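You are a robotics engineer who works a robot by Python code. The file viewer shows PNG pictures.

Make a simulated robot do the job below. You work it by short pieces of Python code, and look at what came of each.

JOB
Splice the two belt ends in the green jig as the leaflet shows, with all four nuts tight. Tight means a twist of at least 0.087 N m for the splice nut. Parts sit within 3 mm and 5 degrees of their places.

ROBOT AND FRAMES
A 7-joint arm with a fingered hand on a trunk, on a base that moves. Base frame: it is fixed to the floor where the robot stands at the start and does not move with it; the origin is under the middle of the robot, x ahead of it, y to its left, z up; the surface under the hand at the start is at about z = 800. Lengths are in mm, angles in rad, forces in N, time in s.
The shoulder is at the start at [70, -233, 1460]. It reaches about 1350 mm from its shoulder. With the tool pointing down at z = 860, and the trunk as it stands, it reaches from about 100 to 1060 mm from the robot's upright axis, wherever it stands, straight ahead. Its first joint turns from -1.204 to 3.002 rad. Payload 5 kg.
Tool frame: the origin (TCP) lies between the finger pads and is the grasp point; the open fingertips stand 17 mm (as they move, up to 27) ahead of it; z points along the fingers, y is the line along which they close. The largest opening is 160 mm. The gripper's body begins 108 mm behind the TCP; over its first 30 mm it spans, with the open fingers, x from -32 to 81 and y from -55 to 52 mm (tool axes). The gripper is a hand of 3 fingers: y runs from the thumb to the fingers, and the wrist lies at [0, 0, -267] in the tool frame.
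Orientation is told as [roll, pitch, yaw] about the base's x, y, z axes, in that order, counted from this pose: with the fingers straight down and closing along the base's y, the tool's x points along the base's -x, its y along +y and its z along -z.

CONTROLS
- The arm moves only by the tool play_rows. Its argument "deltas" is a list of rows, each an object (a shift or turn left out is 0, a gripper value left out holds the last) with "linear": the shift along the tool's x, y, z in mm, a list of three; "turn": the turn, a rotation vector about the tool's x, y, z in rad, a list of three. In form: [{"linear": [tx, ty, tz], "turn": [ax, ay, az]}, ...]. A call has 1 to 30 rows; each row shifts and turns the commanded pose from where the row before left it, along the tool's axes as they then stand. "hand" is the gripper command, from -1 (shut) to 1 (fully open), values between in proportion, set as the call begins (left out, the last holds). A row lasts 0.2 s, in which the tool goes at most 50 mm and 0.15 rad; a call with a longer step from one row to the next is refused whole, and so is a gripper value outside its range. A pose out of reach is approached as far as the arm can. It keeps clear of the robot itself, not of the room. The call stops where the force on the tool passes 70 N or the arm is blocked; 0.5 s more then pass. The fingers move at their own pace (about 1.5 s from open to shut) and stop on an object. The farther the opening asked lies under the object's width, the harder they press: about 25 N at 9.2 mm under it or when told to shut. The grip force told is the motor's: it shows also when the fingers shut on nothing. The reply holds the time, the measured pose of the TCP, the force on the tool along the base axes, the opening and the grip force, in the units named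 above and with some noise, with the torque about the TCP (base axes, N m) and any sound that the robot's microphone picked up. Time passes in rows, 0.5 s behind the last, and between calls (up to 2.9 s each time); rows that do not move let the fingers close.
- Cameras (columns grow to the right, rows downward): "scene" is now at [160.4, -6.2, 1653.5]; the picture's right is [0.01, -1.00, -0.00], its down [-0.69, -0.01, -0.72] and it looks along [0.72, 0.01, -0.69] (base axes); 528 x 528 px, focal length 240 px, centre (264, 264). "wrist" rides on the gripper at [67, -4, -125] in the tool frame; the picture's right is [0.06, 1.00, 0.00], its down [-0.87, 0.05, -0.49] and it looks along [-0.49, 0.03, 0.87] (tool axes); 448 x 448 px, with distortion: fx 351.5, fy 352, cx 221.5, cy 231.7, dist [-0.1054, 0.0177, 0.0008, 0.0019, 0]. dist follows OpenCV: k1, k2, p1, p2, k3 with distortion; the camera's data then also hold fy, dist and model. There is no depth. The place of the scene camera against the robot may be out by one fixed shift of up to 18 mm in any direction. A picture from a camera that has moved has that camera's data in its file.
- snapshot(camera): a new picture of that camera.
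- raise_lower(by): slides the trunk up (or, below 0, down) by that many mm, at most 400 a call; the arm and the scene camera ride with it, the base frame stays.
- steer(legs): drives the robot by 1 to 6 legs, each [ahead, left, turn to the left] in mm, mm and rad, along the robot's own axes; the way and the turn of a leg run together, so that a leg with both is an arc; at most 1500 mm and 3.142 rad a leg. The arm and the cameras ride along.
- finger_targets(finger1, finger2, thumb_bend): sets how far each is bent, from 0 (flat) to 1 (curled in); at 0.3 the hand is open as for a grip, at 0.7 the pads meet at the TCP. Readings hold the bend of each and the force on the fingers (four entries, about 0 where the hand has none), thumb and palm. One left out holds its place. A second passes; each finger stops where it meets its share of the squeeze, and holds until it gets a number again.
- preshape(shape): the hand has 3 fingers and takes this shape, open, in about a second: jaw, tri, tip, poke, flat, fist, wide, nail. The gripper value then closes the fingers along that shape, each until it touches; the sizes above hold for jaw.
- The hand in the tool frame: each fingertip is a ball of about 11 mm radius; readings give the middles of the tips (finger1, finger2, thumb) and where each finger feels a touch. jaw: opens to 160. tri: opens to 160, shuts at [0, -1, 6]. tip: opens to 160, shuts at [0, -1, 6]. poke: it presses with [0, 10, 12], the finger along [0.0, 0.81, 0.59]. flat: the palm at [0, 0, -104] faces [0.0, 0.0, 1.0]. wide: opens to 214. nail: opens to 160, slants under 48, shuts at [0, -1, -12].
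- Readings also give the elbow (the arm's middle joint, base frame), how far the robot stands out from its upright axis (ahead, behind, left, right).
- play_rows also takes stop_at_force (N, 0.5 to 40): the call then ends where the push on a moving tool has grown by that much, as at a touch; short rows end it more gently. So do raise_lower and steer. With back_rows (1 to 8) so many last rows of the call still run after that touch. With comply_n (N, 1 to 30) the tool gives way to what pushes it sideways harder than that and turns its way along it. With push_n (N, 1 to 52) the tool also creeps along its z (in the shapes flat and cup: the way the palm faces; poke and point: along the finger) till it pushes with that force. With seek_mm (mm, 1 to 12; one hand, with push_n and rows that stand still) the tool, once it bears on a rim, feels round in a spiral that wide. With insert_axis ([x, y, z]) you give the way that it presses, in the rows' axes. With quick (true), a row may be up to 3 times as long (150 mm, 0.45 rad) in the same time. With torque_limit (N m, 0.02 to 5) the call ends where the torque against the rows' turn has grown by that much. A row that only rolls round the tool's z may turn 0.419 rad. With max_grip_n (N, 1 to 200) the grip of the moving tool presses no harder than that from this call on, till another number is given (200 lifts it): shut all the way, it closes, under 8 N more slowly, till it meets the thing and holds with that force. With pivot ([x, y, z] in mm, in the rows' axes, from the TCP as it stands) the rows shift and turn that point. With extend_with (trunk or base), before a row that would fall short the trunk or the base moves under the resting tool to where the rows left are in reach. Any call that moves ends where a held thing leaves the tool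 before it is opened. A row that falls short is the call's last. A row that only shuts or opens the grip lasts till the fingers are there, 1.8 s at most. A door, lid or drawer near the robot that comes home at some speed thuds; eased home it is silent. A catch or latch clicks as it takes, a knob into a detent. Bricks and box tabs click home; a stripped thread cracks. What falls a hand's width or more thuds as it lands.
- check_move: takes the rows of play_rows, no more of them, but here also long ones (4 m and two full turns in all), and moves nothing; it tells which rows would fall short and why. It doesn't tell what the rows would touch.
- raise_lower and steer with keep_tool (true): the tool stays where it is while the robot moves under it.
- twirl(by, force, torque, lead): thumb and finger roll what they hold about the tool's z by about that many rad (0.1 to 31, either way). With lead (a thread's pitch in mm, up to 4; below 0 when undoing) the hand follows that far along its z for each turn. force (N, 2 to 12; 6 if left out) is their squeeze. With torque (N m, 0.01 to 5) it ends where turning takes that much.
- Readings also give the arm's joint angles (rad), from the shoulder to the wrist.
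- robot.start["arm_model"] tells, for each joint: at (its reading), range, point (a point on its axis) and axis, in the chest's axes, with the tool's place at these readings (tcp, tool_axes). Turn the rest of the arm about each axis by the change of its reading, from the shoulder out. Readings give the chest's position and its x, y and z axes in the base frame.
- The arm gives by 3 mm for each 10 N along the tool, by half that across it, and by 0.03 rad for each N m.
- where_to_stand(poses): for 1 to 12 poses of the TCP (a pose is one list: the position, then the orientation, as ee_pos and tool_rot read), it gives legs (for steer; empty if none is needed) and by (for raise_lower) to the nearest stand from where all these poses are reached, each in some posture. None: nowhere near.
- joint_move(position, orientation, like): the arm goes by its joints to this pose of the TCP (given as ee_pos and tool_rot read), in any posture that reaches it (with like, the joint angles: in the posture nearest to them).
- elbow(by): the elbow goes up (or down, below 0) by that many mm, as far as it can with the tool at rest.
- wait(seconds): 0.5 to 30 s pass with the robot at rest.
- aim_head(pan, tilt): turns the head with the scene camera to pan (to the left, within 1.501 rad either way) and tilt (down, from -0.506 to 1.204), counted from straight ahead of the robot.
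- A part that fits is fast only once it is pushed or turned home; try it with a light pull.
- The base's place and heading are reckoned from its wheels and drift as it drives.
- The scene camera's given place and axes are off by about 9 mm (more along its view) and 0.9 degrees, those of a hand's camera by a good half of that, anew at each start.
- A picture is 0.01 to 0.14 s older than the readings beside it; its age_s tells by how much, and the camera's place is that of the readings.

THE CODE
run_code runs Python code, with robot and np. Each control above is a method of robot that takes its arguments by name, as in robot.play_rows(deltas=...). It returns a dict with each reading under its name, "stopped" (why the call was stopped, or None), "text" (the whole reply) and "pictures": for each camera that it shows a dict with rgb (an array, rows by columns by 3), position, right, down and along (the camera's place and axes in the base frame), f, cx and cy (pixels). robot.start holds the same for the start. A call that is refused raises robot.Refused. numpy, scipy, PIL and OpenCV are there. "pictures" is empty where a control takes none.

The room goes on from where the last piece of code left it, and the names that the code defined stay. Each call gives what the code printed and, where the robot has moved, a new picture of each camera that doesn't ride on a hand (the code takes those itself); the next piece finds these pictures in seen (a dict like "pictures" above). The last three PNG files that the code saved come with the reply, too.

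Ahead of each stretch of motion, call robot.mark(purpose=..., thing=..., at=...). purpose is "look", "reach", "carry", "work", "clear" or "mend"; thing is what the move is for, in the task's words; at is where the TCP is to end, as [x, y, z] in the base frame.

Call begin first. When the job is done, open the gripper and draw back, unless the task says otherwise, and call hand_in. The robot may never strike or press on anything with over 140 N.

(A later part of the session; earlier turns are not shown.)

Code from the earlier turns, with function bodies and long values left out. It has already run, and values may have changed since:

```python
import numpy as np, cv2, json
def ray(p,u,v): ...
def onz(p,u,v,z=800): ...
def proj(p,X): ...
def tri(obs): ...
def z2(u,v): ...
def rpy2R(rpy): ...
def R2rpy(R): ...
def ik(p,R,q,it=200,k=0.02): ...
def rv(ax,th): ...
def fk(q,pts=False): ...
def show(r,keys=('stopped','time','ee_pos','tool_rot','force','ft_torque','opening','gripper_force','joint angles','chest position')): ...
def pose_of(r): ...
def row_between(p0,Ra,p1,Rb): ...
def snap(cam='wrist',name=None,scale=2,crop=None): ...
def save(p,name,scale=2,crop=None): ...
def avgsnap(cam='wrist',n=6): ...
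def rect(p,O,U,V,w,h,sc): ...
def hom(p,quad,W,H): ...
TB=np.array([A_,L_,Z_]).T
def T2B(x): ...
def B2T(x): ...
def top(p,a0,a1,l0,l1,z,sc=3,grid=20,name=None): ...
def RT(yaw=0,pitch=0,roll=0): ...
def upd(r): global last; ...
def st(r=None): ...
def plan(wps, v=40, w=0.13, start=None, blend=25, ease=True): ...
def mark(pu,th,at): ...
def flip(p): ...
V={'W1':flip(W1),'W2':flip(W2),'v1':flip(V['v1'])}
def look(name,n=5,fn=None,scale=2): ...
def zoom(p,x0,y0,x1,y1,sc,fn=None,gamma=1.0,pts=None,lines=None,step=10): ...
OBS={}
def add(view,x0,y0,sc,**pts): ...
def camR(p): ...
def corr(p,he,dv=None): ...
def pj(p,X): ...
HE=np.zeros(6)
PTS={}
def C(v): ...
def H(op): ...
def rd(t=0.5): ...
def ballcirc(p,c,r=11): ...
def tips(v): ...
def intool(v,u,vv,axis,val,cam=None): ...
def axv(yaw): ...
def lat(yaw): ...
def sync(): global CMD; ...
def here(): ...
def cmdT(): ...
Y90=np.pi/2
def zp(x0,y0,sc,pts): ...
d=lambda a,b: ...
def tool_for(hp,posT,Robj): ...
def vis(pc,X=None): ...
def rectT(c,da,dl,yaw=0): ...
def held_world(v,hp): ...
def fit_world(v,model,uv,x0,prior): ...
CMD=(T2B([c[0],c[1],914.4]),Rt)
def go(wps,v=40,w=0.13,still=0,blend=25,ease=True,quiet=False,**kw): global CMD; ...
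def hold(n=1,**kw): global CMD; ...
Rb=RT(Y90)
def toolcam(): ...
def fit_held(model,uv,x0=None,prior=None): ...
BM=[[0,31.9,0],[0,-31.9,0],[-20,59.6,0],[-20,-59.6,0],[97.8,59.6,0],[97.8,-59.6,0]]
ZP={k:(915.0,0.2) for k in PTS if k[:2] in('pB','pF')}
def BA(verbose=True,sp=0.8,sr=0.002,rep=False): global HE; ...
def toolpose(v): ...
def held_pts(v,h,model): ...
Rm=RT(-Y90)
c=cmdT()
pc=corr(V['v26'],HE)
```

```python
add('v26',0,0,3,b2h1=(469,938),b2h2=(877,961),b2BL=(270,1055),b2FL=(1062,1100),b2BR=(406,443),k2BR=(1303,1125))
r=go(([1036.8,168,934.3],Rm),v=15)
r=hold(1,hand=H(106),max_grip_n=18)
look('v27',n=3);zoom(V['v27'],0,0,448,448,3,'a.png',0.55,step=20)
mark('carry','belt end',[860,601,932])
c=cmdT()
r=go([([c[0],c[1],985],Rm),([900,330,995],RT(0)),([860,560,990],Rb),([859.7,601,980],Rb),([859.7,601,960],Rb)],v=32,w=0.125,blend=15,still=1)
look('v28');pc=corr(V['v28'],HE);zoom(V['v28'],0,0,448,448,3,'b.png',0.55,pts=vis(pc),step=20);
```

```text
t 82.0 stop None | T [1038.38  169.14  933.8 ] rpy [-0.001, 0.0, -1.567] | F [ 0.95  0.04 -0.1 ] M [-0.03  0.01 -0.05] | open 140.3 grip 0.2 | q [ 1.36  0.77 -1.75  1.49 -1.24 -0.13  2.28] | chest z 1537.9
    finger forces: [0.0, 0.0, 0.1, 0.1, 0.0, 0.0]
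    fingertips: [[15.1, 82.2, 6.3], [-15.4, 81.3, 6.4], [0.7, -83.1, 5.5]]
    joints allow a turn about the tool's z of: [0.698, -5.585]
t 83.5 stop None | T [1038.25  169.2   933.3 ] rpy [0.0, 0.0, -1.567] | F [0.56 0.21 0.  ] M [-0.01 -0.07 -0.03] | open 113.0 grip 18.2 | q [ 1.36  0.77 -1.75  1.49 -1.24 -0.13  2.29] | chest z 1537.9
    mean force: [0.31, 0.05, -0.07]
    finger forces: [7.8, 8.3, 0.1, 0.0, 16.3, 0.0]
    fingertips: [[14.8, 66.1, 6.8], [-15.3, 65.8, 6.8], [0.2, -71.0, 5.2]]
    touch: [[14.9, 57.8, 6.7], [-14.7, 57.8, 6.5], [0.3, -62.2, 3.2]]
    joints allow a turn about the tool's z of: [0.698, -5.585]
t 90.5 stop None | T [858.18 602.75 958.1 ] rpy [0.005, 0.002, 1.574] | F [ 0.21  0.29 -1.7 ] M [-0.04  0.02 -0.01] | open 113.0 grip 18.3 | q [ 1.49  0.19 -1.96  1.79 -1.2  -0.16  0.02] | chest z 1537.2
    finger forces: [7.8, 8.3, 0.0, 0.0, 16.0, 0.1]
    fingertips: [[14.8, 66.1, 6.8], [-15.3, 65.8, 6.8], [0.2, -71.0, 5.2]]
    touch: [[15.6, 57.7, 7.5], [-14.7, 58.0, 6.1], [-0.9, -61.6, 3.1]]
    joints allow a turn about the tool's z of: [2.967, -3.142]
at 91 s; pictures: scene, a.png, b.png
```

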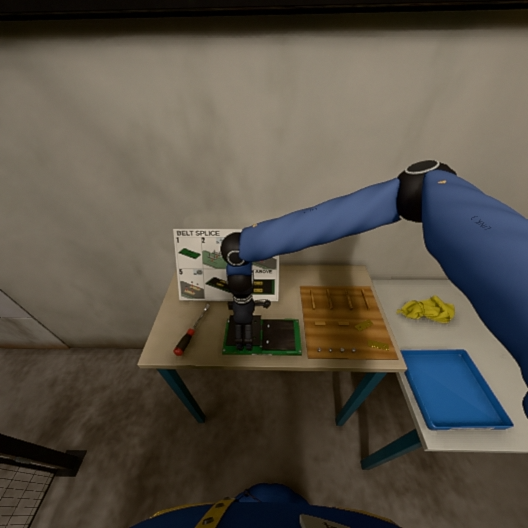

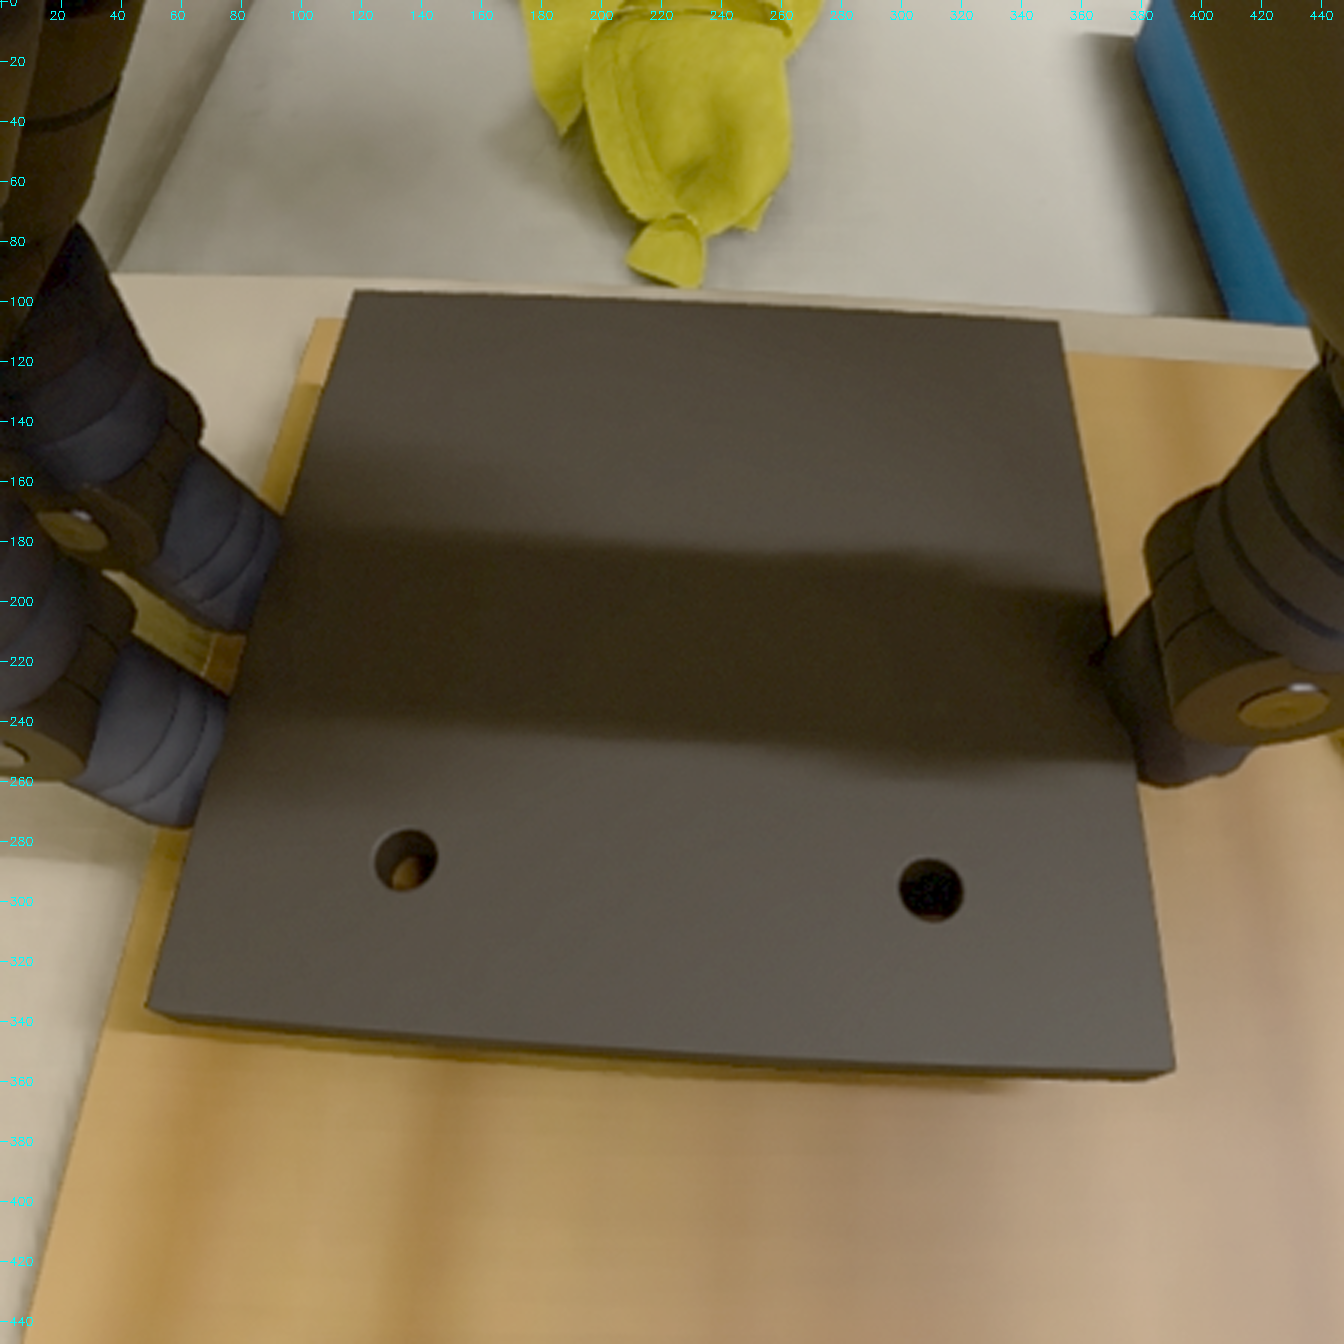

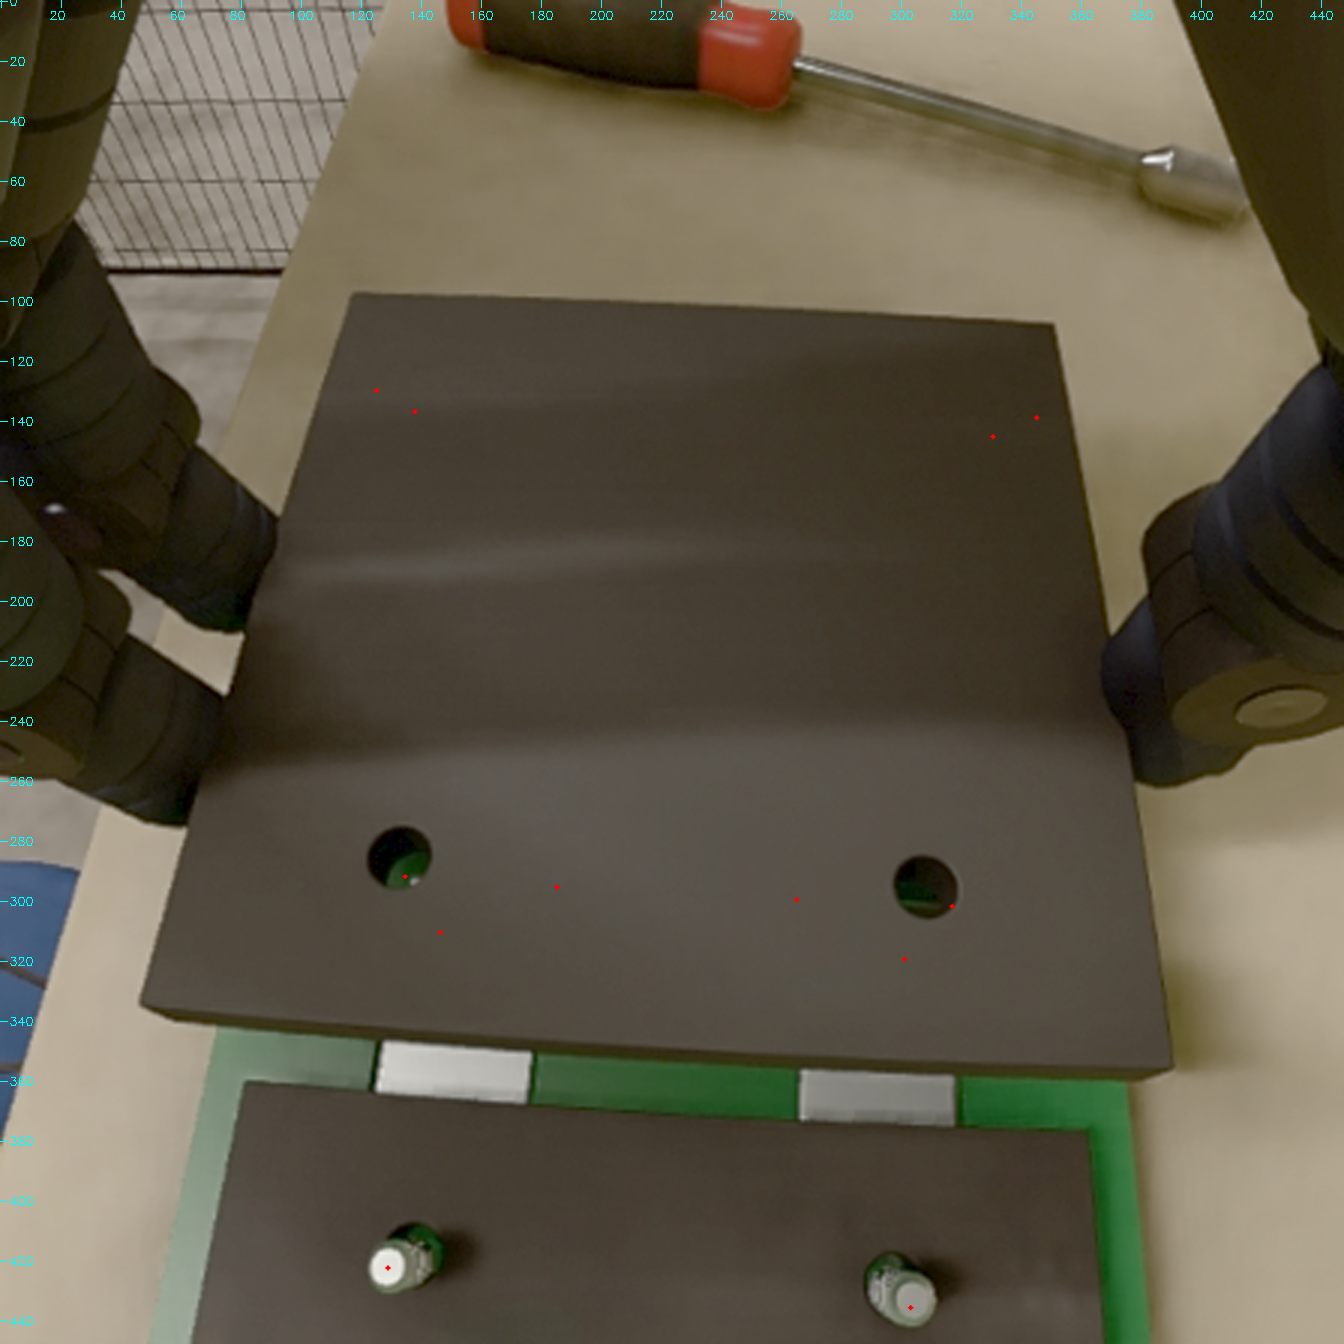

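```python
add('v25',0,0,3,B1F=(345,390),B1B=(1069,424));ZP['B1F']=ZP['B1B']=(924.3,0.5)
add('v28',0,0,3,SFR=(387,1267),SBR=(914,1301),B1F=(245,1079),B1B=(1089,1131))
BA(verbose=('S','B1'),rep=('v28',))
BM2=[[-m[0],m[1],0] for m in BM]
hb=fit_held(BM2,zp(0,0,3,[(399,857),(925,887),(139,1001),(1175,1066),(352,292),(1055,323)]),[31,0,3,0,0,0])
hp_=held_pts('v28',hb,BM2);print(hp_,B2T(toolpose('v28')[0]),cmdT())
```

```text
W2 dv [-0.16 -0.58  0.5 ] [ 0.3 -0.4  1.4] [('b2FL', [0.9, 0.1])]
v16 dv [-0.82  0.35 -0.11] [-0.4  0.5 -0.2] [('SBR', [0.0, -2.1])]
v19 dv [0.99 0.04 0.73] [-0.5 -1.3  0.7] [('SBR', [-0.1, -1.5]), ('pFBR', [1.2, 0.1])]
v20 dv [-0.46 -0.15  0.83] [-1.7  0.5  0.7] [('eB1', [1.1, -0.0])]
v26 dv [-0.32 -0.12 -0.88] [ 0.8  1.  -0.8] [('b2FL', [-0.1, 1.7])]
v28 dv [-0.19 -0.32 -0.8 ] [-0.2  0.5 -0.7] []
v3 dv [ 0.48  0.68 -0.44] [-0.4 -0.4 -0.7] [('k2BR', [1.1, 0.0])]
HE [1.48 1.01 0.87] [-4.46  5.36  1.9 ]
B1B [921.88 548.97 924.61]; B1F [802.38 548.8  924.3 ]; SBL [894.12 569.9  937.43]; SBR [893.91 527.51 937.85]; SFL [830.4  569.46 937.87]; SFR [830.28 527.47 937.83]
held [28.7  -1.41  0.47] [0.0072, 0.0128, 0.0029] res [ 0.24 -0.33  0.28 -0.18 -0.25  0.35 -0.33  0.19  0.22  0.13 -0.11 -0.19]
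[[828.69 573.26 957.61]
 [892.49 573.26 957.91]
 [800.98 553.27 957.78]
 [920.18 553.26 958.35]
 [801.   671.05 955.97]
 [920.2  671.05 956.55]] [859.1  601.95 958.16] [859.7 601.  960. ]
at 91 s; pictures: none, as the robot has not moved
```

```python
c=cmdT()+[1.65,-3.5,0]
r=go([([c[0],c[1],955],Rb),([c[0],c[1],930],Rb)],v=3,blend=1,ease=False,stop_at_force=4)
look('v29');pc=corr(V['v29'],HE);zoom(V['v29'],0,0,448,448,3,'a.png',0.55,pts=vis(pc),step=20);
```

```text
t 93.4 stop stopped in row 11: the force on the tool changed by as much as was asked; the commanded pose now lies on the row's line, as far along as the tool got | T [860.52 598.51 933.  ] rpy [0.003, 0.002, 1.574] | F [-0.05  0.41 -1.5 ] M [-0.04 -0.03 -0.01] | open 112.5 grip 18.0 | q [ 1.46  0.19 -1.97  1.76 -1.18 -0.18 -0.01] | chest z 1537.1
    finger forces: [8.0, 8.5, 0.1, 0.1, 15.9, 0.0]
    fingertips: [[14.9, 66.0, 5.9], [-14.8, 65.6, 5.3], [0.4, -70.6, 6.1]]
    touch: [[14.5, 57.9, 6.8], [-15.0, 58.2, 6.3], [0.1, -61.8, 2.3]]
    joints allow a turn about the tool's z of: [3.142, -3.142]
    stopped in row 11: the force on the tool changed by as much as was asked; the commanded pose now lies on the row's line, as far along as the tool got
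at 93 s; pictures: scene, a.png
```

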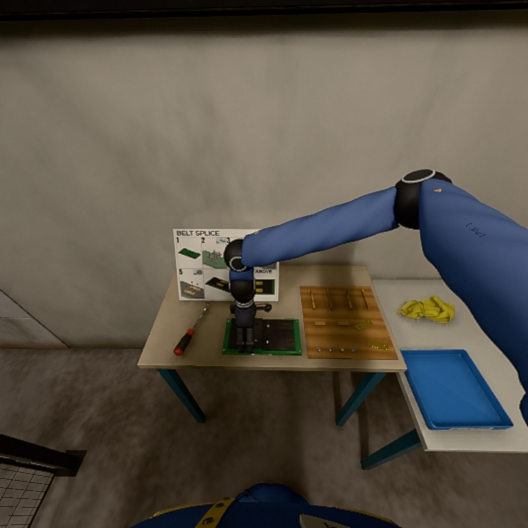

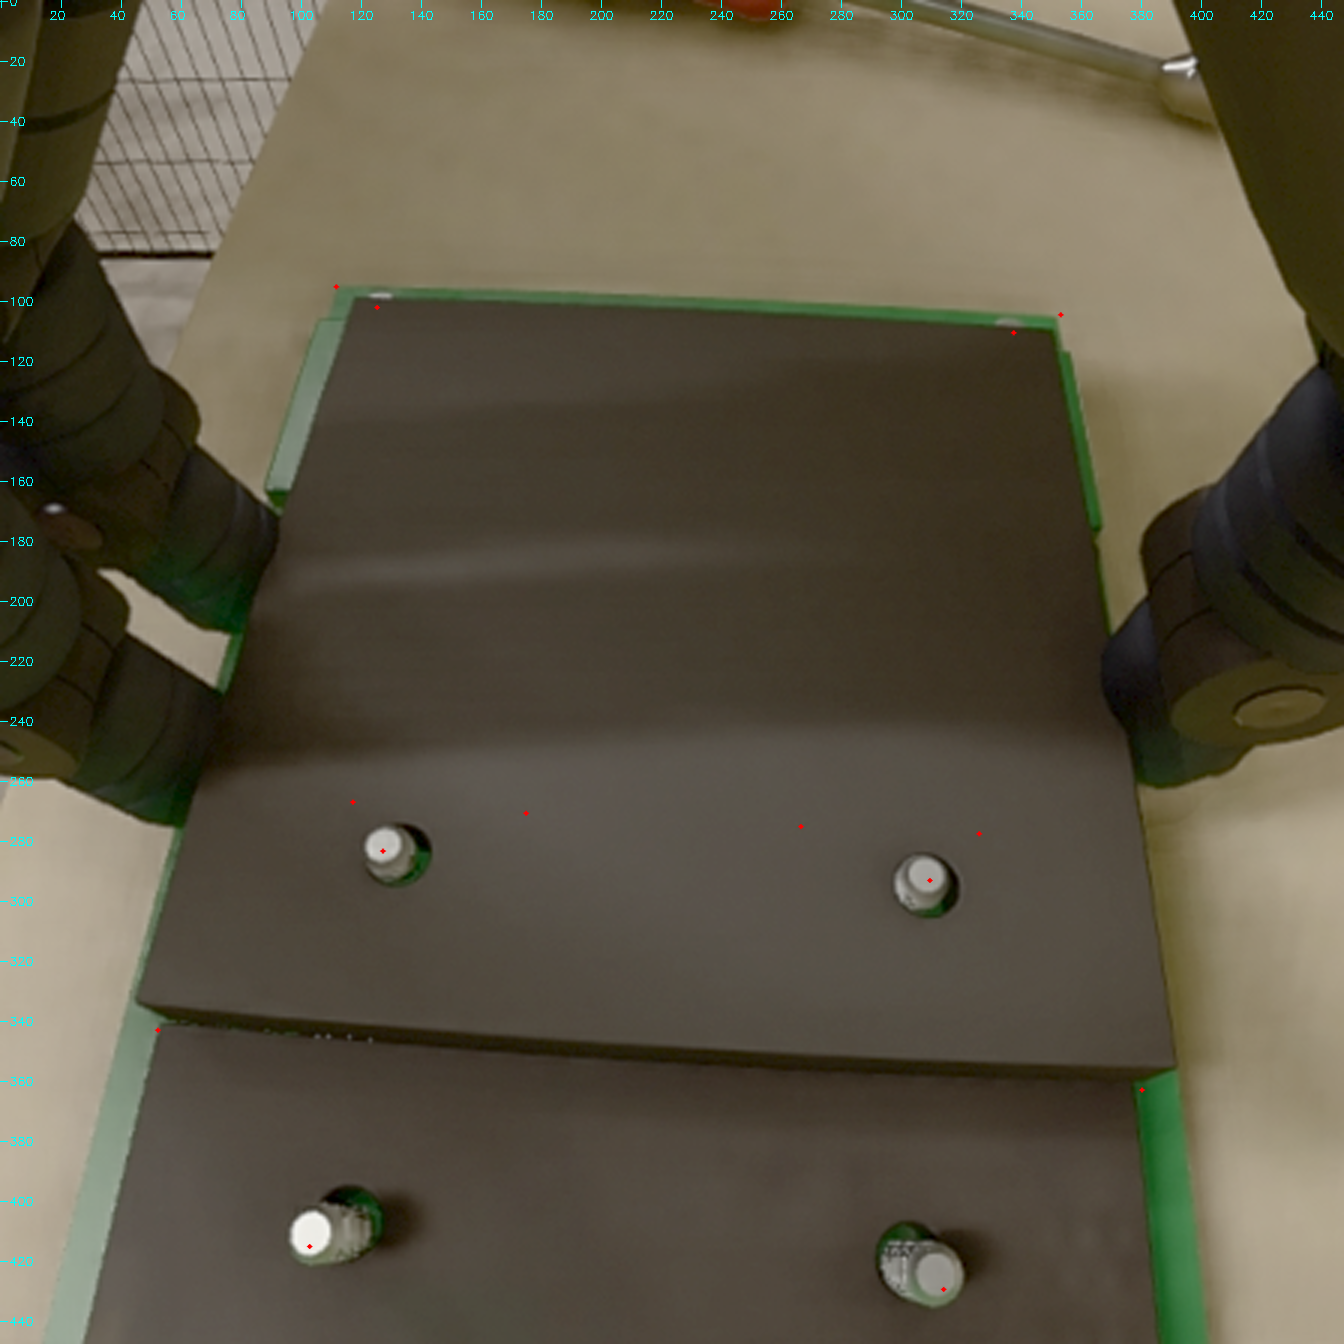

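```python
add('v29',0,0,3,SFR=(311,1233),SBR=(936,1275),SFL=(383,844),SBL=(926,873),B1F=(160,1022),jFL=(337,285),jBL=(1059,316))
BA(verbose=('S','B1'),rep=('v29',))
hb=fit_held(BM2,zp(0,0,3,[(399,854),(926,885),(135,999),(1178,1068),(354,296),(1054,328)]),[31,0,3,0,0,0])
hp_=held_pts('v29',hb,BM2);print(hp_,B2T(toolpose('v29')[0]),cmdT())
zoom(V['v29'],35,320,215,370,8,'a.png',0.4);zoom(V['v29'],230,330,410,380,8,'b.png',0.4);
```

```text
W2 dv [-0.11 -0.54  0.54] [ 0.4 -0.6  1.5] [('b2FL', [0.9, 0.1])]
v16 dv [-0.87  0.46 -0.25] [-0.4  0.4 -0.3] [('SBR', [-0.0, -2.2])]
v19 dv [0.96 0.14 0.59] [-0.4 -1.2  0.5] [('SBR', [-0.2, -1.7]), ('pFBR', [1.2, 0.1])]
v20 dv [-0.49 -0.06  0.8 ] [-1.7  0.7  0.5] [('eB1', [1.1, -0.0])]
v26 dv [-0.3  -0.15 -0.88] [ 0.7  1.  -0.8] [('b2FL', [-0.1, 1.7])]
v29 dv [ 0.32 -0.9   0.81] [-1.  -0.   0.6] []
v3 dv [ 0.48  0.67 -0.42] [-0.3 -0.4 -0.7] [('k2BR', [1.1, 0.0])]
HE [1.46 0.93 0.76] [-4.81  5.43  1.78]
B1B [921.87 549.12 924.56]; B1F [802.37 548.79 924.37]; SBL [894.14 569.95 937.5 ]; SBR [893.87 527.67 937.8 ]; SFL [830.37 569.46 937.95]; SFR [830.24 527.58 937.81]
held [28.75 -1.42 -0.27] [0.0059, 0.029, 0.0047] res [-0.13  0.03  0.33  0.28 -0.22  0.19 -0.3  -0.42  0.36  0.01  0.06 -0.1 ]
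[[831.25 569.59 933.89]
 [895.05 569.42 934.2 ]
 [803.5  549.68 934.37]
 [922.7  549.36 934.94]
 [803.83 667.42 930.78]
 [923.03 667.1  931.35]] [861.68 598.26 933.73] [861.35 597.5  933.  ]
at 93 s; pictures: a.png, b.png
```

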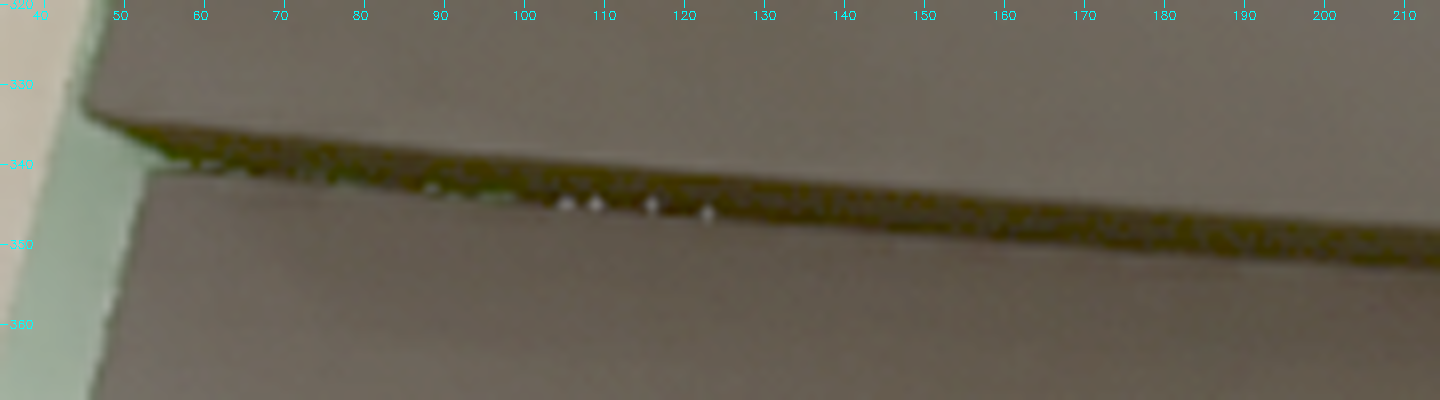

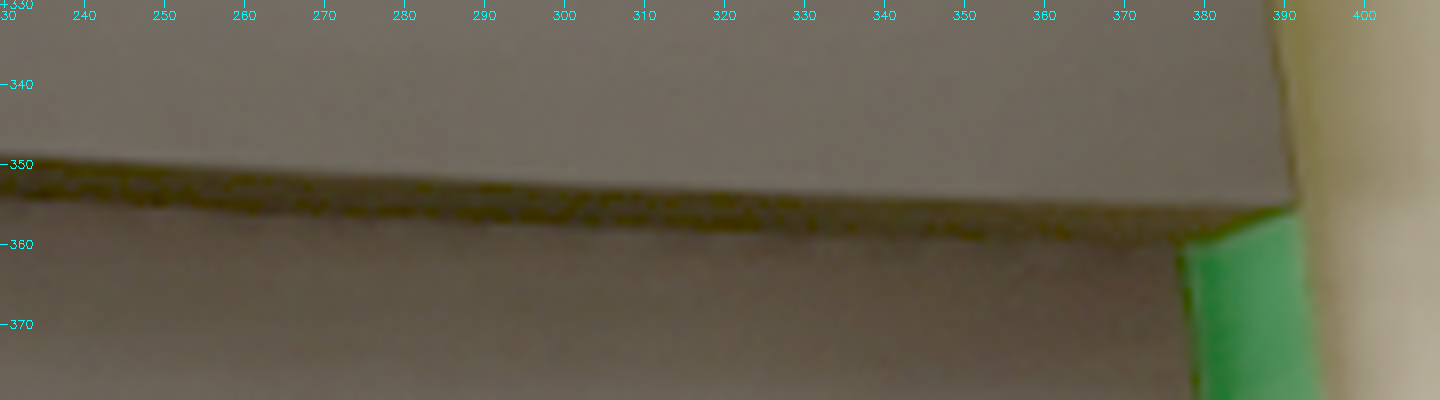

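```python
c=cmdT()+[-0.7,1.1,0]
r=go([([c[0],c[1],933.0],Rb),([c[0],c[1],927],Rb)],v=1.0,blend=0.2,ease=False,stop_at_force=5)
look('v30');zoom(V['v30'],0,0,448,448,3,'a.png',0.5,step=20);
```

```text
t 95.6 stop stopped in row 8: the force on the tool changed by as much as was asked; the commanded pose now lies on the row's line, as far along as the tool got | T [860.49 600.31 932.5 ] rpy [0.0, 0.0, 1.572] | F [ 0.   0.  -0.6] M [-0.06 -0.07  0.01] | open 112.1 grip 16.7 | q [ 1.46  0.19 -1.97  1.76 -1.18 -0.19 -0.01] | chest z 1537.2
    finger forces: [8.4, 7.9, 0.0, 0.1, 17.0, 0.1]
    fingertips: [[14.9, 66.0, 5.9], [-14.8, 65.6, 5.3], [0.4, -70.6, 6.1]]
    touch: [[15.1, 57.1, 7.3], [-15.1, 57.8, 5.3], [-0.5, -61.9, 3.9]]
    joints allow a turn about the tool's z of: [3.142, -3.142]
    stopped in row 8: the force on the tool changed by as much as was asked; the commanded pose now lies on the row's line, as far along as the tool got
at 96 s; pictures: scene, a.png
```

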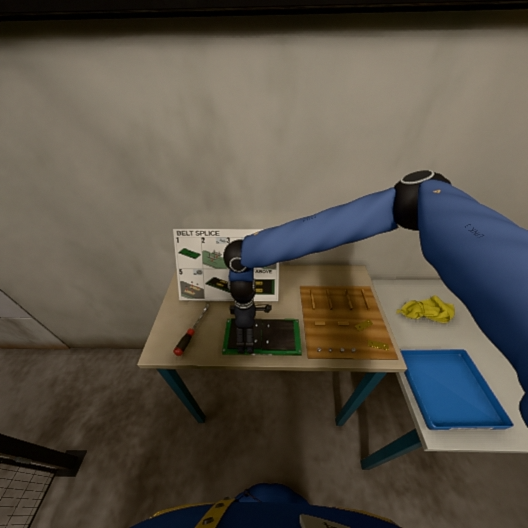

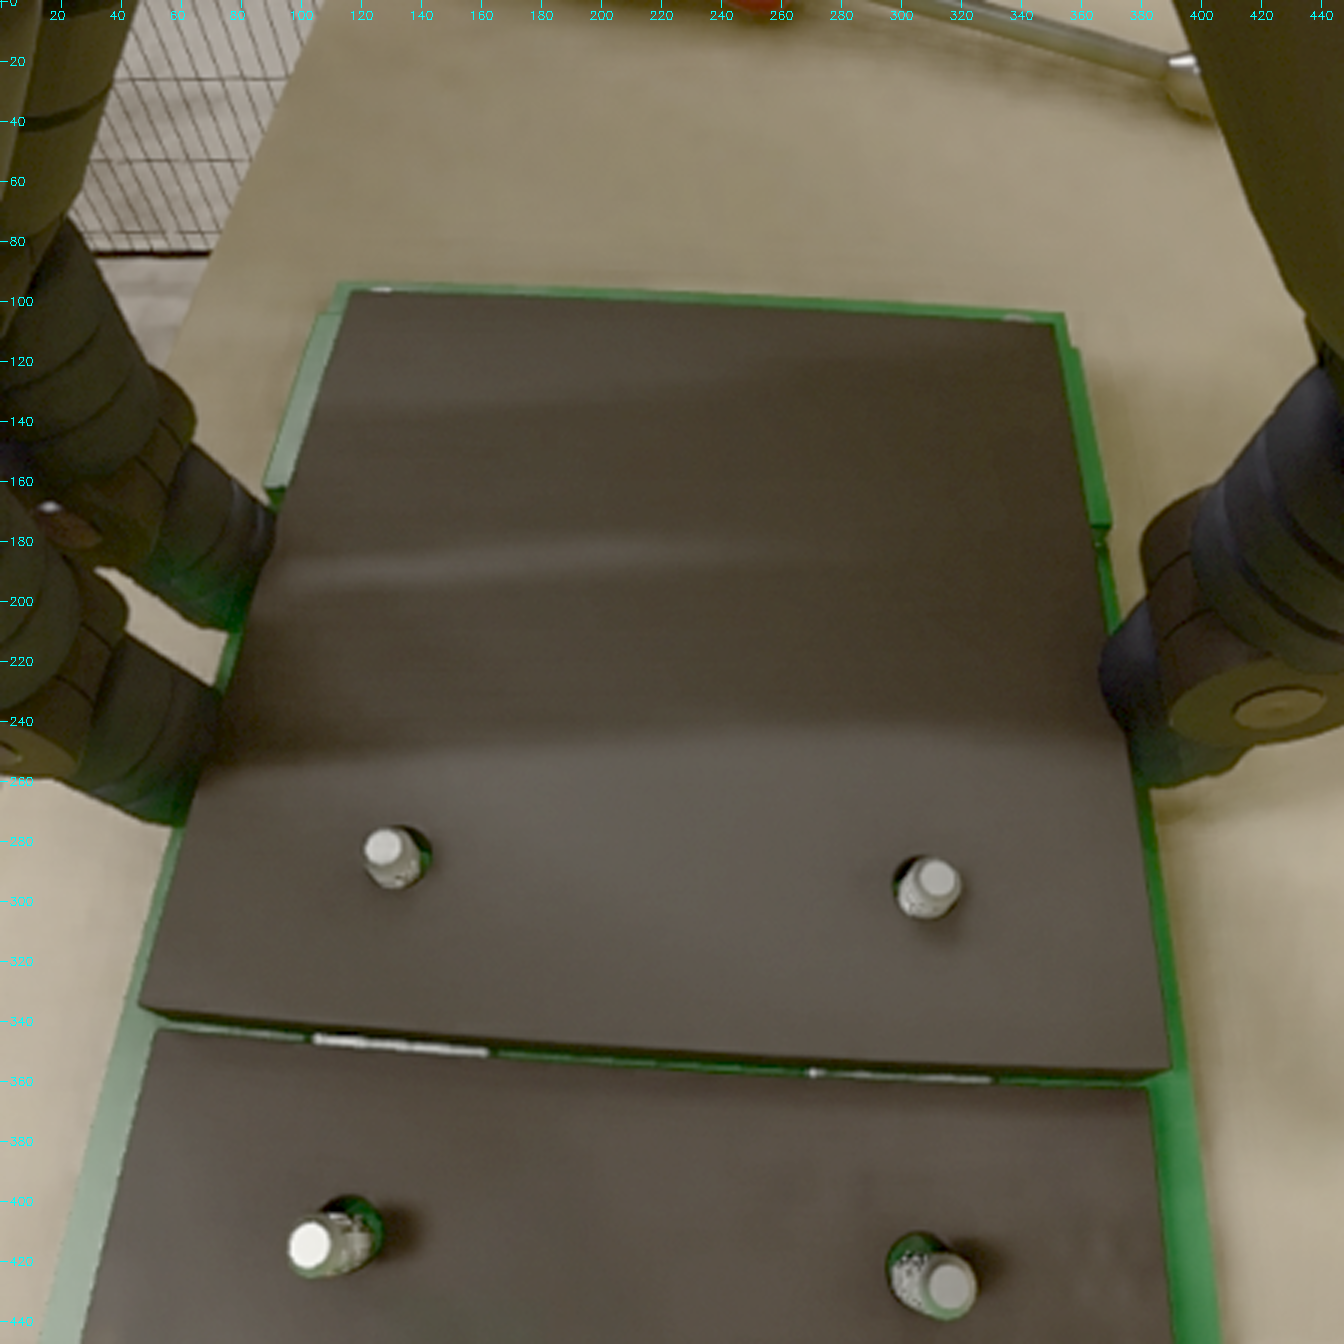

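```python
mark('clear','belt end',[860,599,985])
r=hold(1,hand=H(136))
look('v31');zoom(V['v31'],0,0,448,448,3,'a.png',0.5,step=20);
```

```text
t 96.9 stop None | T [860.39 600.27 932.2 ] rpy [0.001, -0.002, 1.572] | F [ 0.34 -0.62 -0.9 ] M [-0.03 -0.04 -0.02] | open 135.3 grip 0.1 | q [ 1.46  0.19 -1.97  1.76 -1.18 -0.19 -0.01] | chest z 1537.2
    mean force: [-0.22, -0.15, 0.11]
    finger forces: [0.0, 0.1, 0.0, 0.0, 0.0, 0.0]
    fingertips: [[15.1, 78.0, 6.0], [-14.4, 78.7, 5.9], [0.3, -79.3, 5.3]]
    joints allow a turn about the tool's z of: [3.142, -3.142]
at 97 s; pictures: scene, a.png
```

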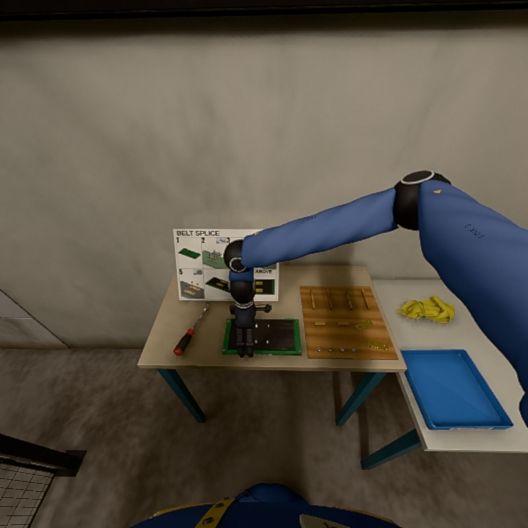

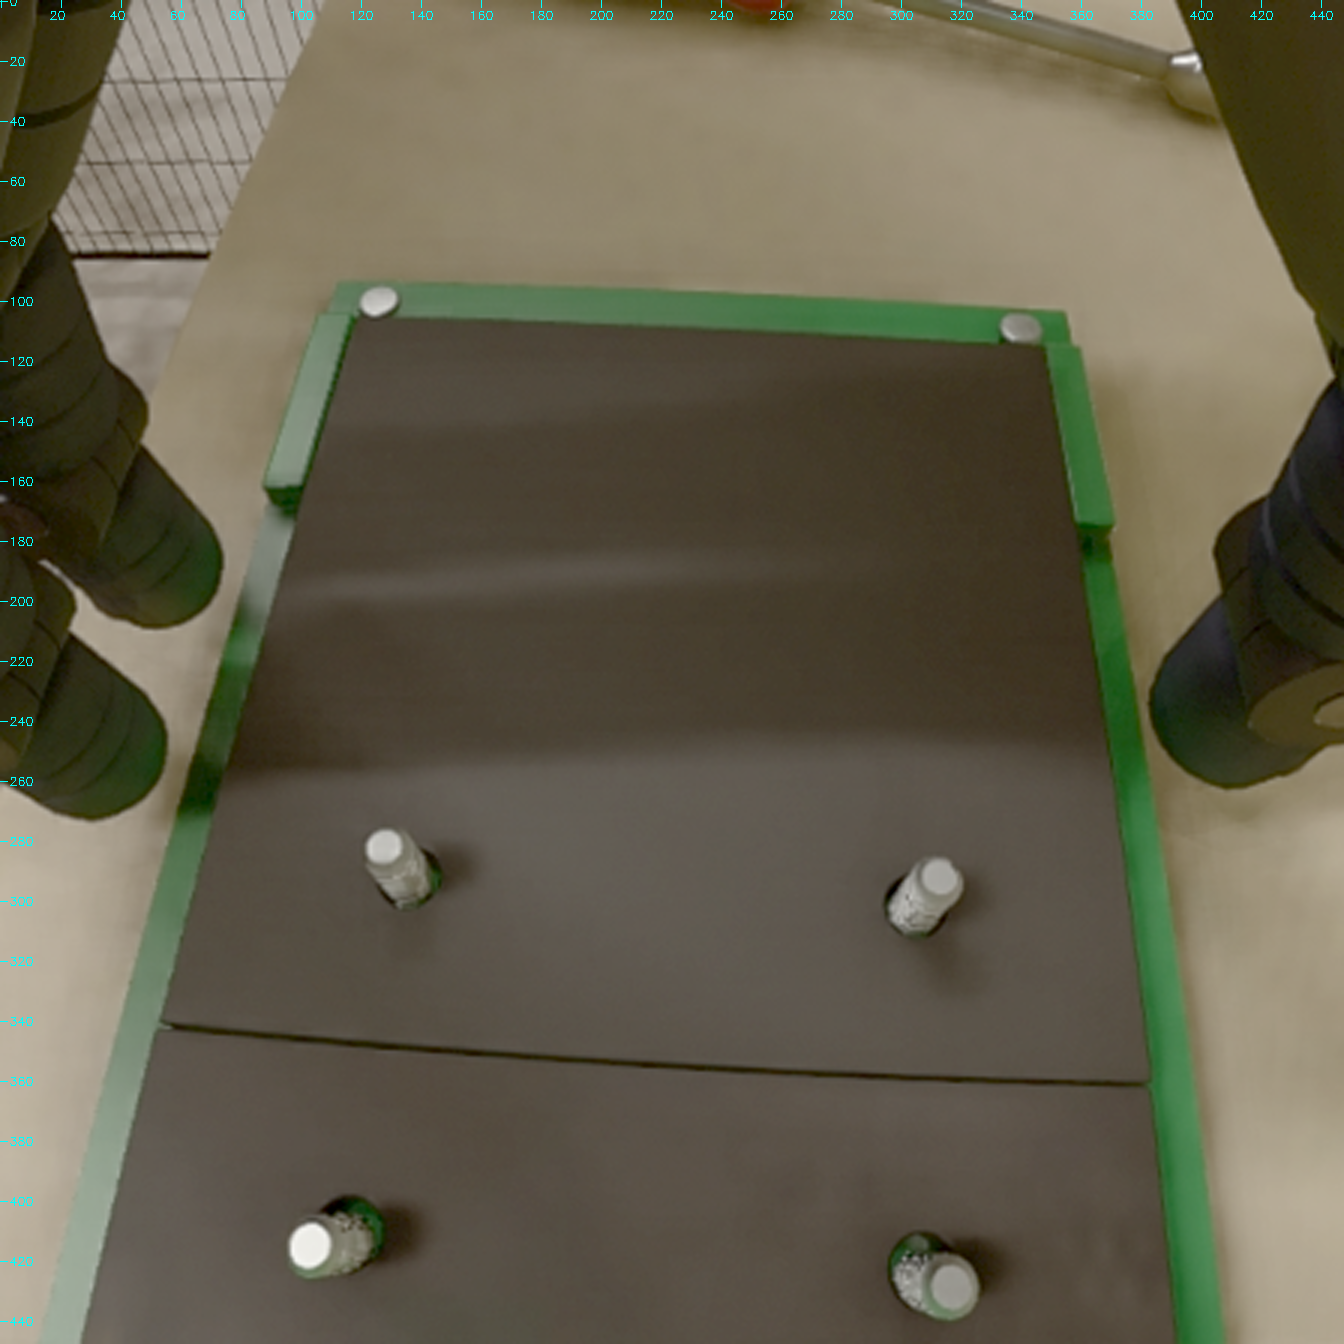

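```python
for k in list(OBS):
    if k[1] in('SBR','SBL','SFR','SFL') and k[0] in('v16','v19'): OBS.pop(k)
add('v31',0,0,3,SFR=(310,1246),SBR=(952,1288),SFL=(384,846),SBL=(938,877),sFL=(379,301),sBL=(1021,327),jFL=(337,281),jBL=(1066,311))
BA(verbose=('S','g'))
ga,gb=B2T(PTS['g2a']),B2T(PTS['g2b']);cg=(ga+gb)/2;yg=np.arctan2(*(ga-gb)[1::-1]);print(cg,yg)
g=cg+1.2*lat(yg);g[2]=0;Rg=RT(yg,0,0.005)
c=cmdT()
r=go([(c+[0,-5,45],Rb)],v=30,ease=False,quiet=True)
mark('reach','brass plate',g+[0,0,906])
r=go([([850,520,995],Rb),(g+[0,30,985],Rg),(g+[0,0,945],Rg)],v=42,hand=H(33),still=1)
look('v32');pc=corr(V['v32'],HE);zoom(V['v32'],0,0,448,448,3,'a.png',0.7,pts=vis(pc),step=20);
```

```text
W2 dv [-0.12 -0.55  0.52] [ 0.4 -0.5  1.5] [('b2FL', [0.9, 0.1])]
v19 dv [ 1.08 -0.04  0.61] [ 0.1 -0.5 -0.1] [('pFBR', [1.2, 0.0])]
v20 dv [-0.48 -0.08  0.82] [-1.7  0.7  0.4] [('eB1', [1.1, -0.1])]
v26 dv [-0.27 -0.17 -0.87] [ 0.7  0.9 -0.8] [('b2FL', [-0.1, 1.7])]
v3 dv [ 0.48  0.65 -0.43] [-0.3 -0.4 -0.8] [('k2BR', [1.1, 0.0])]
HE [1.46 0.93 0.75] [-4.7   5.57  1.73]
SBL [894.16 570.09 937.44]; SBR [893.88 527.89 937.66]; SFL [830.32 569.67 937.85]; SFR [830.22 527.71 937.68]; g1a [905.84 180.55 910.44]; g1b [925.2  143.05 910.25]; g2a [839.58 154.86 910.48]; g2b [830.3  114.18 910.43]
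[834.94 134.52 910.45] 1.3466138794978815
t 101.4 stop None | T [836.16 136.08 940.8 ] rpy [0.01, -0.002, 1.353] | F [ 0.18 -0.47 -0.4 ] M [ 0.01  0.   -0.03] | open 31.7 grip 0.1 | q [ 1.56  1.   -2.11  1.99 -1.07 -0.22 -0.42] | chest z 1534.7
    finger forces: [0.0, 0.0, 0.1, 0.0, 0.1, 0.0]
    fingertips: [[14.6, 27.4, -11.2], [-14.5, 26.8, -10.7], [0.0, -27.9, -13.5]]
    joints allow a turn about the tool's z of: [3.491, -2.618]
at 101 s; pictures: scene, a.png
```

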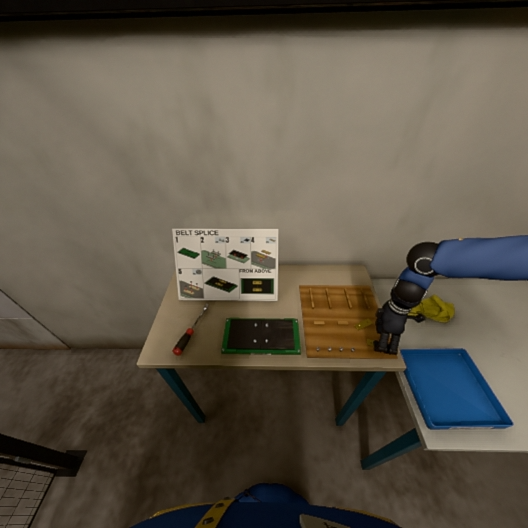

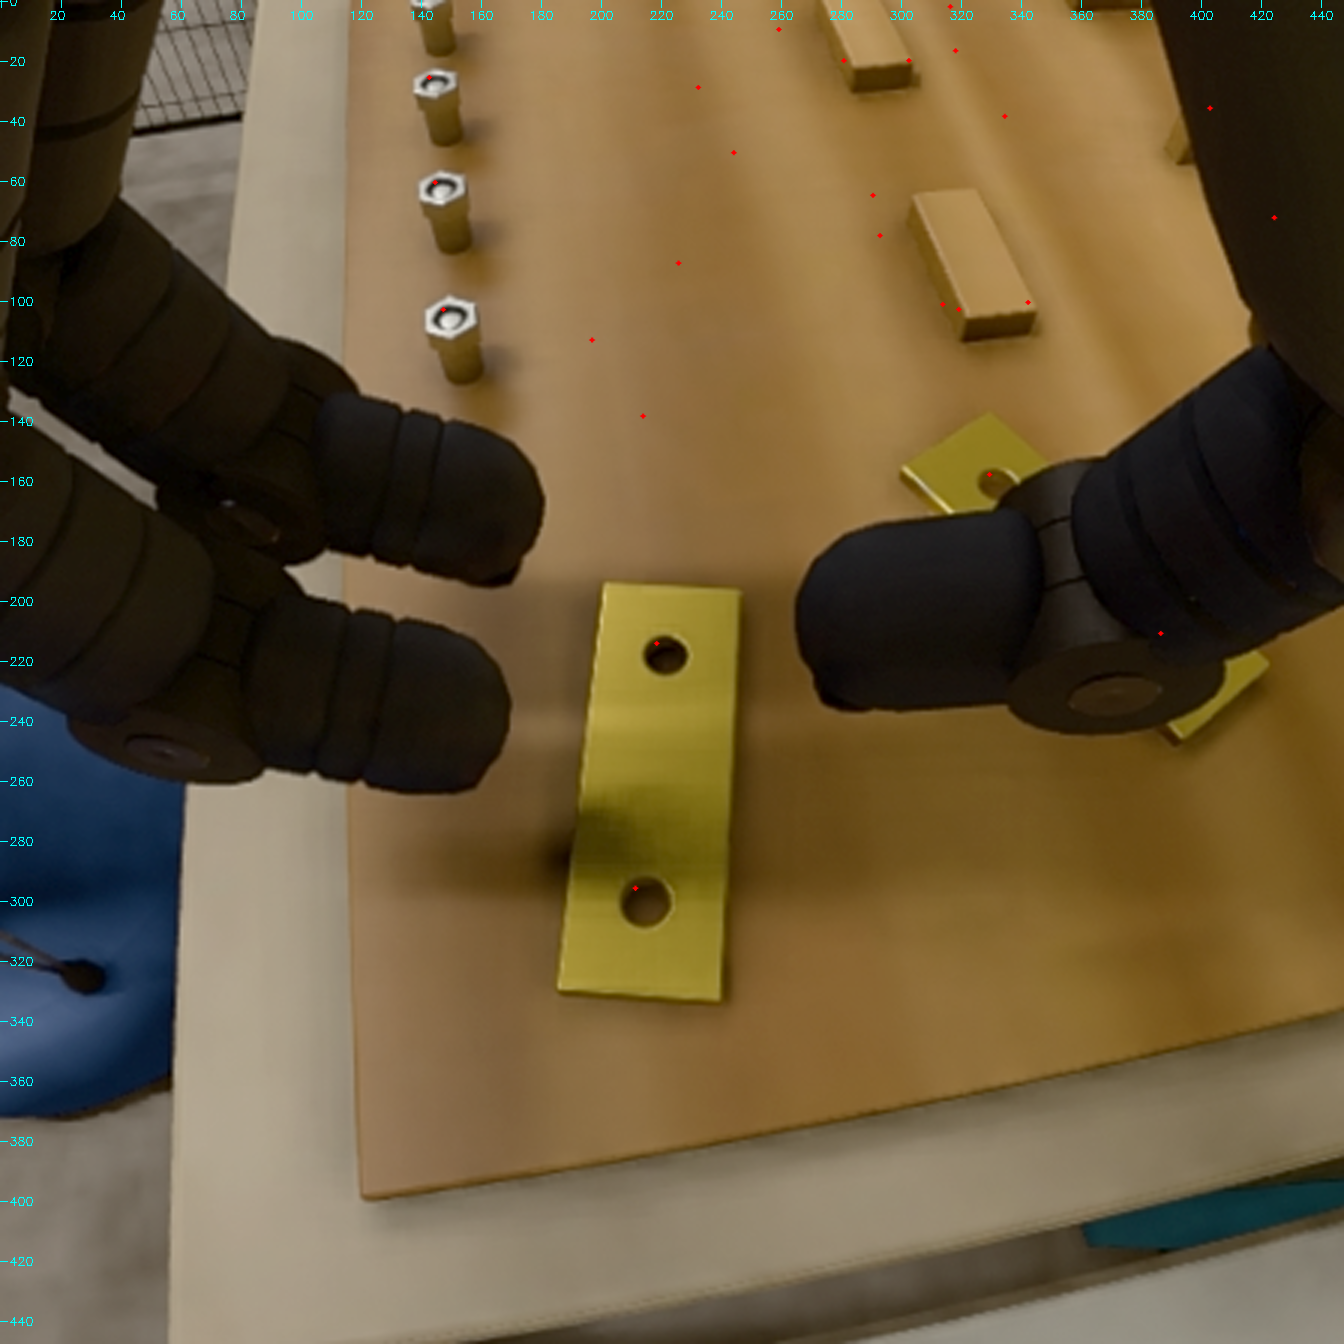

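```python
add('v32',0,0,3,g2a=(665,655),g2b=(647,902),n4=(451,316),n3=(442,187),n2=(436,83),k2FR=(959,318),k2BR=(1035,309),g1a=(999,484))
BA(verbose=('g','n'),rep=('v32',))
def resync(v):
    # take the camera-fitted tool position as the commanded one (orientation stays as commanded)
    global CMD
    p,R=toolpose(v);print('cmd',cmdT(),np.round(R2rpy(TB.T@CMD[1]),3).tolist(),'seen',B2T(p),np.round(R2rpy(TB.T@R),3).tolist());CMD=(p,CMD[1])
resync('v32')
ga,gb=B2T(PTS['g2a']),B2T(PTS['g2b']);cg=(ga+gb)/2;g=cg+1.0*lat(yg);g[2]=0
GM=[[-20.9,0,0],[20.9,0,0],[-34.3,11.65,0],[-34.3,-11.65,0],[34.3,11.65,0],[34.3,-11.65,0]]
for q in zp(0,0,3,[(604,582),(742,590),(558,991),(721,1000)]): print(B2T(onz(C('v32'),*q,cg[2])))
r=go([(g+[0,0,925],Rg),(g+[0,0,912],Rg)],v=14,blend=5)
r=go((g+[0,0,901],Rg),v=2,ease=False,stop_at_force=3)
r=hold(1,hand=-1,max_grip_n=7,push_n=3)
mark('carry','brass plate',[892.5,549,925])
c=cmdT()
r=go(([c[0],c[1],938],Rg),v=8)
look('v33',n=2);zoom(V['v33'],100,100,350,350,5,'a.png',0.7,step=20);
```

```text
W2 dv [-0.11 -0.64  0.6 ] [ 0.7 -0.4  1.5] [('b2FL', [0.9, 0.1])]
v19 dv [ 1.04 -0.09  0.58] [ 0.1 -0.4 -0.1] [('pFBR', [1.1, 0.0])]
v20 dv [-0.47 -0.14  0.84] [-1.7  0.7  0.3] [('eB1', [1.1, -0.1])]
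v26 dv [ 0.06 -0.03 -0.76] [ 0.9  0.7 -0.8] [('b2FL', [-0.1, 1.7])]
v3 dv [ 0.59  0.47 -0.46] [-0.5 -0.3 -0.8] [('k2BR', [1.0, 0.0])]
v32 dv [-0.89  1.14  0.49] [ 0.6 -0.4  1.1] [('k2FR', [2.4, -0.3])]
HE [1.48 0.76 0.7 ] [-4.75  5.13  0.89]
g1a [906.39 180.3  910.08]; g1b [925.66 142.83 910.01]; g2a [839.91 154.46 909.92]; g2b [830.8  113.54 909.68]; n1 [808.46 348.34 920.89]; n2 [808.87 308.69 920.56]; n3 [809.03 268.8  920.48]; n4 [809.4  229.02 920.38]
cmd [833.77 134.79 945.  ] [0.005, 0.0, 1.347] seen [837.47 136.2  941.08] [0.009, -0.004, 1.355]
[831.49 170.46 909.8 ]
[854.88 165.04 909.8 ]
[816.42 102.49 909.8 ]
[839.27  97.61 909.8 ]
t 103.1 stop None | T [832.51 133.   912.4 ] rpy [0.01, -0.002, 1.353] | F [0.68 0.47 0.8 ] M [ 0.    0.   -0.03] | open 31.7 grip 0.1 | q [ 1.52  1.   -2.11  1.96 -1.03 -0.24 -0.44] | chest z 1534.7
    finger forces: [0.0, 0.0, 0.1, 0.0, 0.0, 0.0]
    fingertips: [[14.6, 27.4, -11.2], [-14.5, 26.8, -10.7], [0.0, -27.9, -13.5]]
    joints allow a turn about the tool's z of: [3.491, -2.618]
t 105.0 stop stopped in row 6: the force on the tool changed by as much as was asked; the commanded pose now lies on the row's line, as far along as the tool got | T [831.89 133.51 904.7 ] rpy [0.01, -0.002, 1.353] | F [-0.45  0.9   0.9 ] M [ 0.01  0.   -0.01] | open 32.6 grip 0.0 | q [ 1.5   0.99 -2.11  1.96 -1.02 -0.25 -0.45] | chest z 1534.7
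    finger forces: [0.0, 0.0, 0.1, 0.1, 0.0, 0.0]
    fingertips: [[14.6, 27.4, -11.2], [-14.9, 26.5, -12.6], [0.0, -27.9, -13.5]]
    joints allow a turn about the tool's z of: [3.491, -2.618]
    stopped in row 6: the force on the tool changed by as much as was asked; the commanded pose now lies on the row's line, as far along as the tool got
t 106.8 stop None | T [832.21 133.53 905.2 ] rpy [0.008, -0.003, 1.353] | F [ 0.98 -0.91  3.3 ] M [ 0.01 -0.01  0.01] | open 14.3 grip 6.4 | q [ 1.5   0.99 -2.11  1.95 -1.02 -0.25 -0.45] | chest z 1534.8
    finger forces: [2.9, 4.1, 0.1, 0.0, 7.0, 0.0]
    fingertips: [[15.3, 14.5, -12.1], [-15.6, 15.0, -11.7], [-0.4, -24.3, -13.2]]
    touch: [[14.3, 8.4, -2.7], [-17.6, 7.9, -2.8], [2.6, -15.7, -2.5]]
    joints allow a turn about the tool's z of: [3.491, -2.618]
t 108.4 stop None | T [832.   134.94 937.8 ] rpy [0.008, -0.002, 1.353] | F [-0.22  0.88 -0.3 ] M [-0.02 -0.02 -0.02] | open 14.1 grip 7.7 | q [ 1.54  1.01 -2.09  1.99 -1.08 -0.23 -0.42] | chest z 1534.7
    finger forces: [2.3, 2.7, 0.1, 0.0, 5.0, 0.0]
    fingertips: [[15.3, 14.5, -12.1], [-15.6, 15.0, -11.7], [-0.4, -24.3, -13.2]]
    touch: [[15.8, 8.2, -2.4], [-15.7, 7.8, -2.5], [0.1, -15.7, -2.1]]
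    joints allow a turn about the tool's z of: [3.491, -2.618]
at 108 s; pictures: scene, a.png
```

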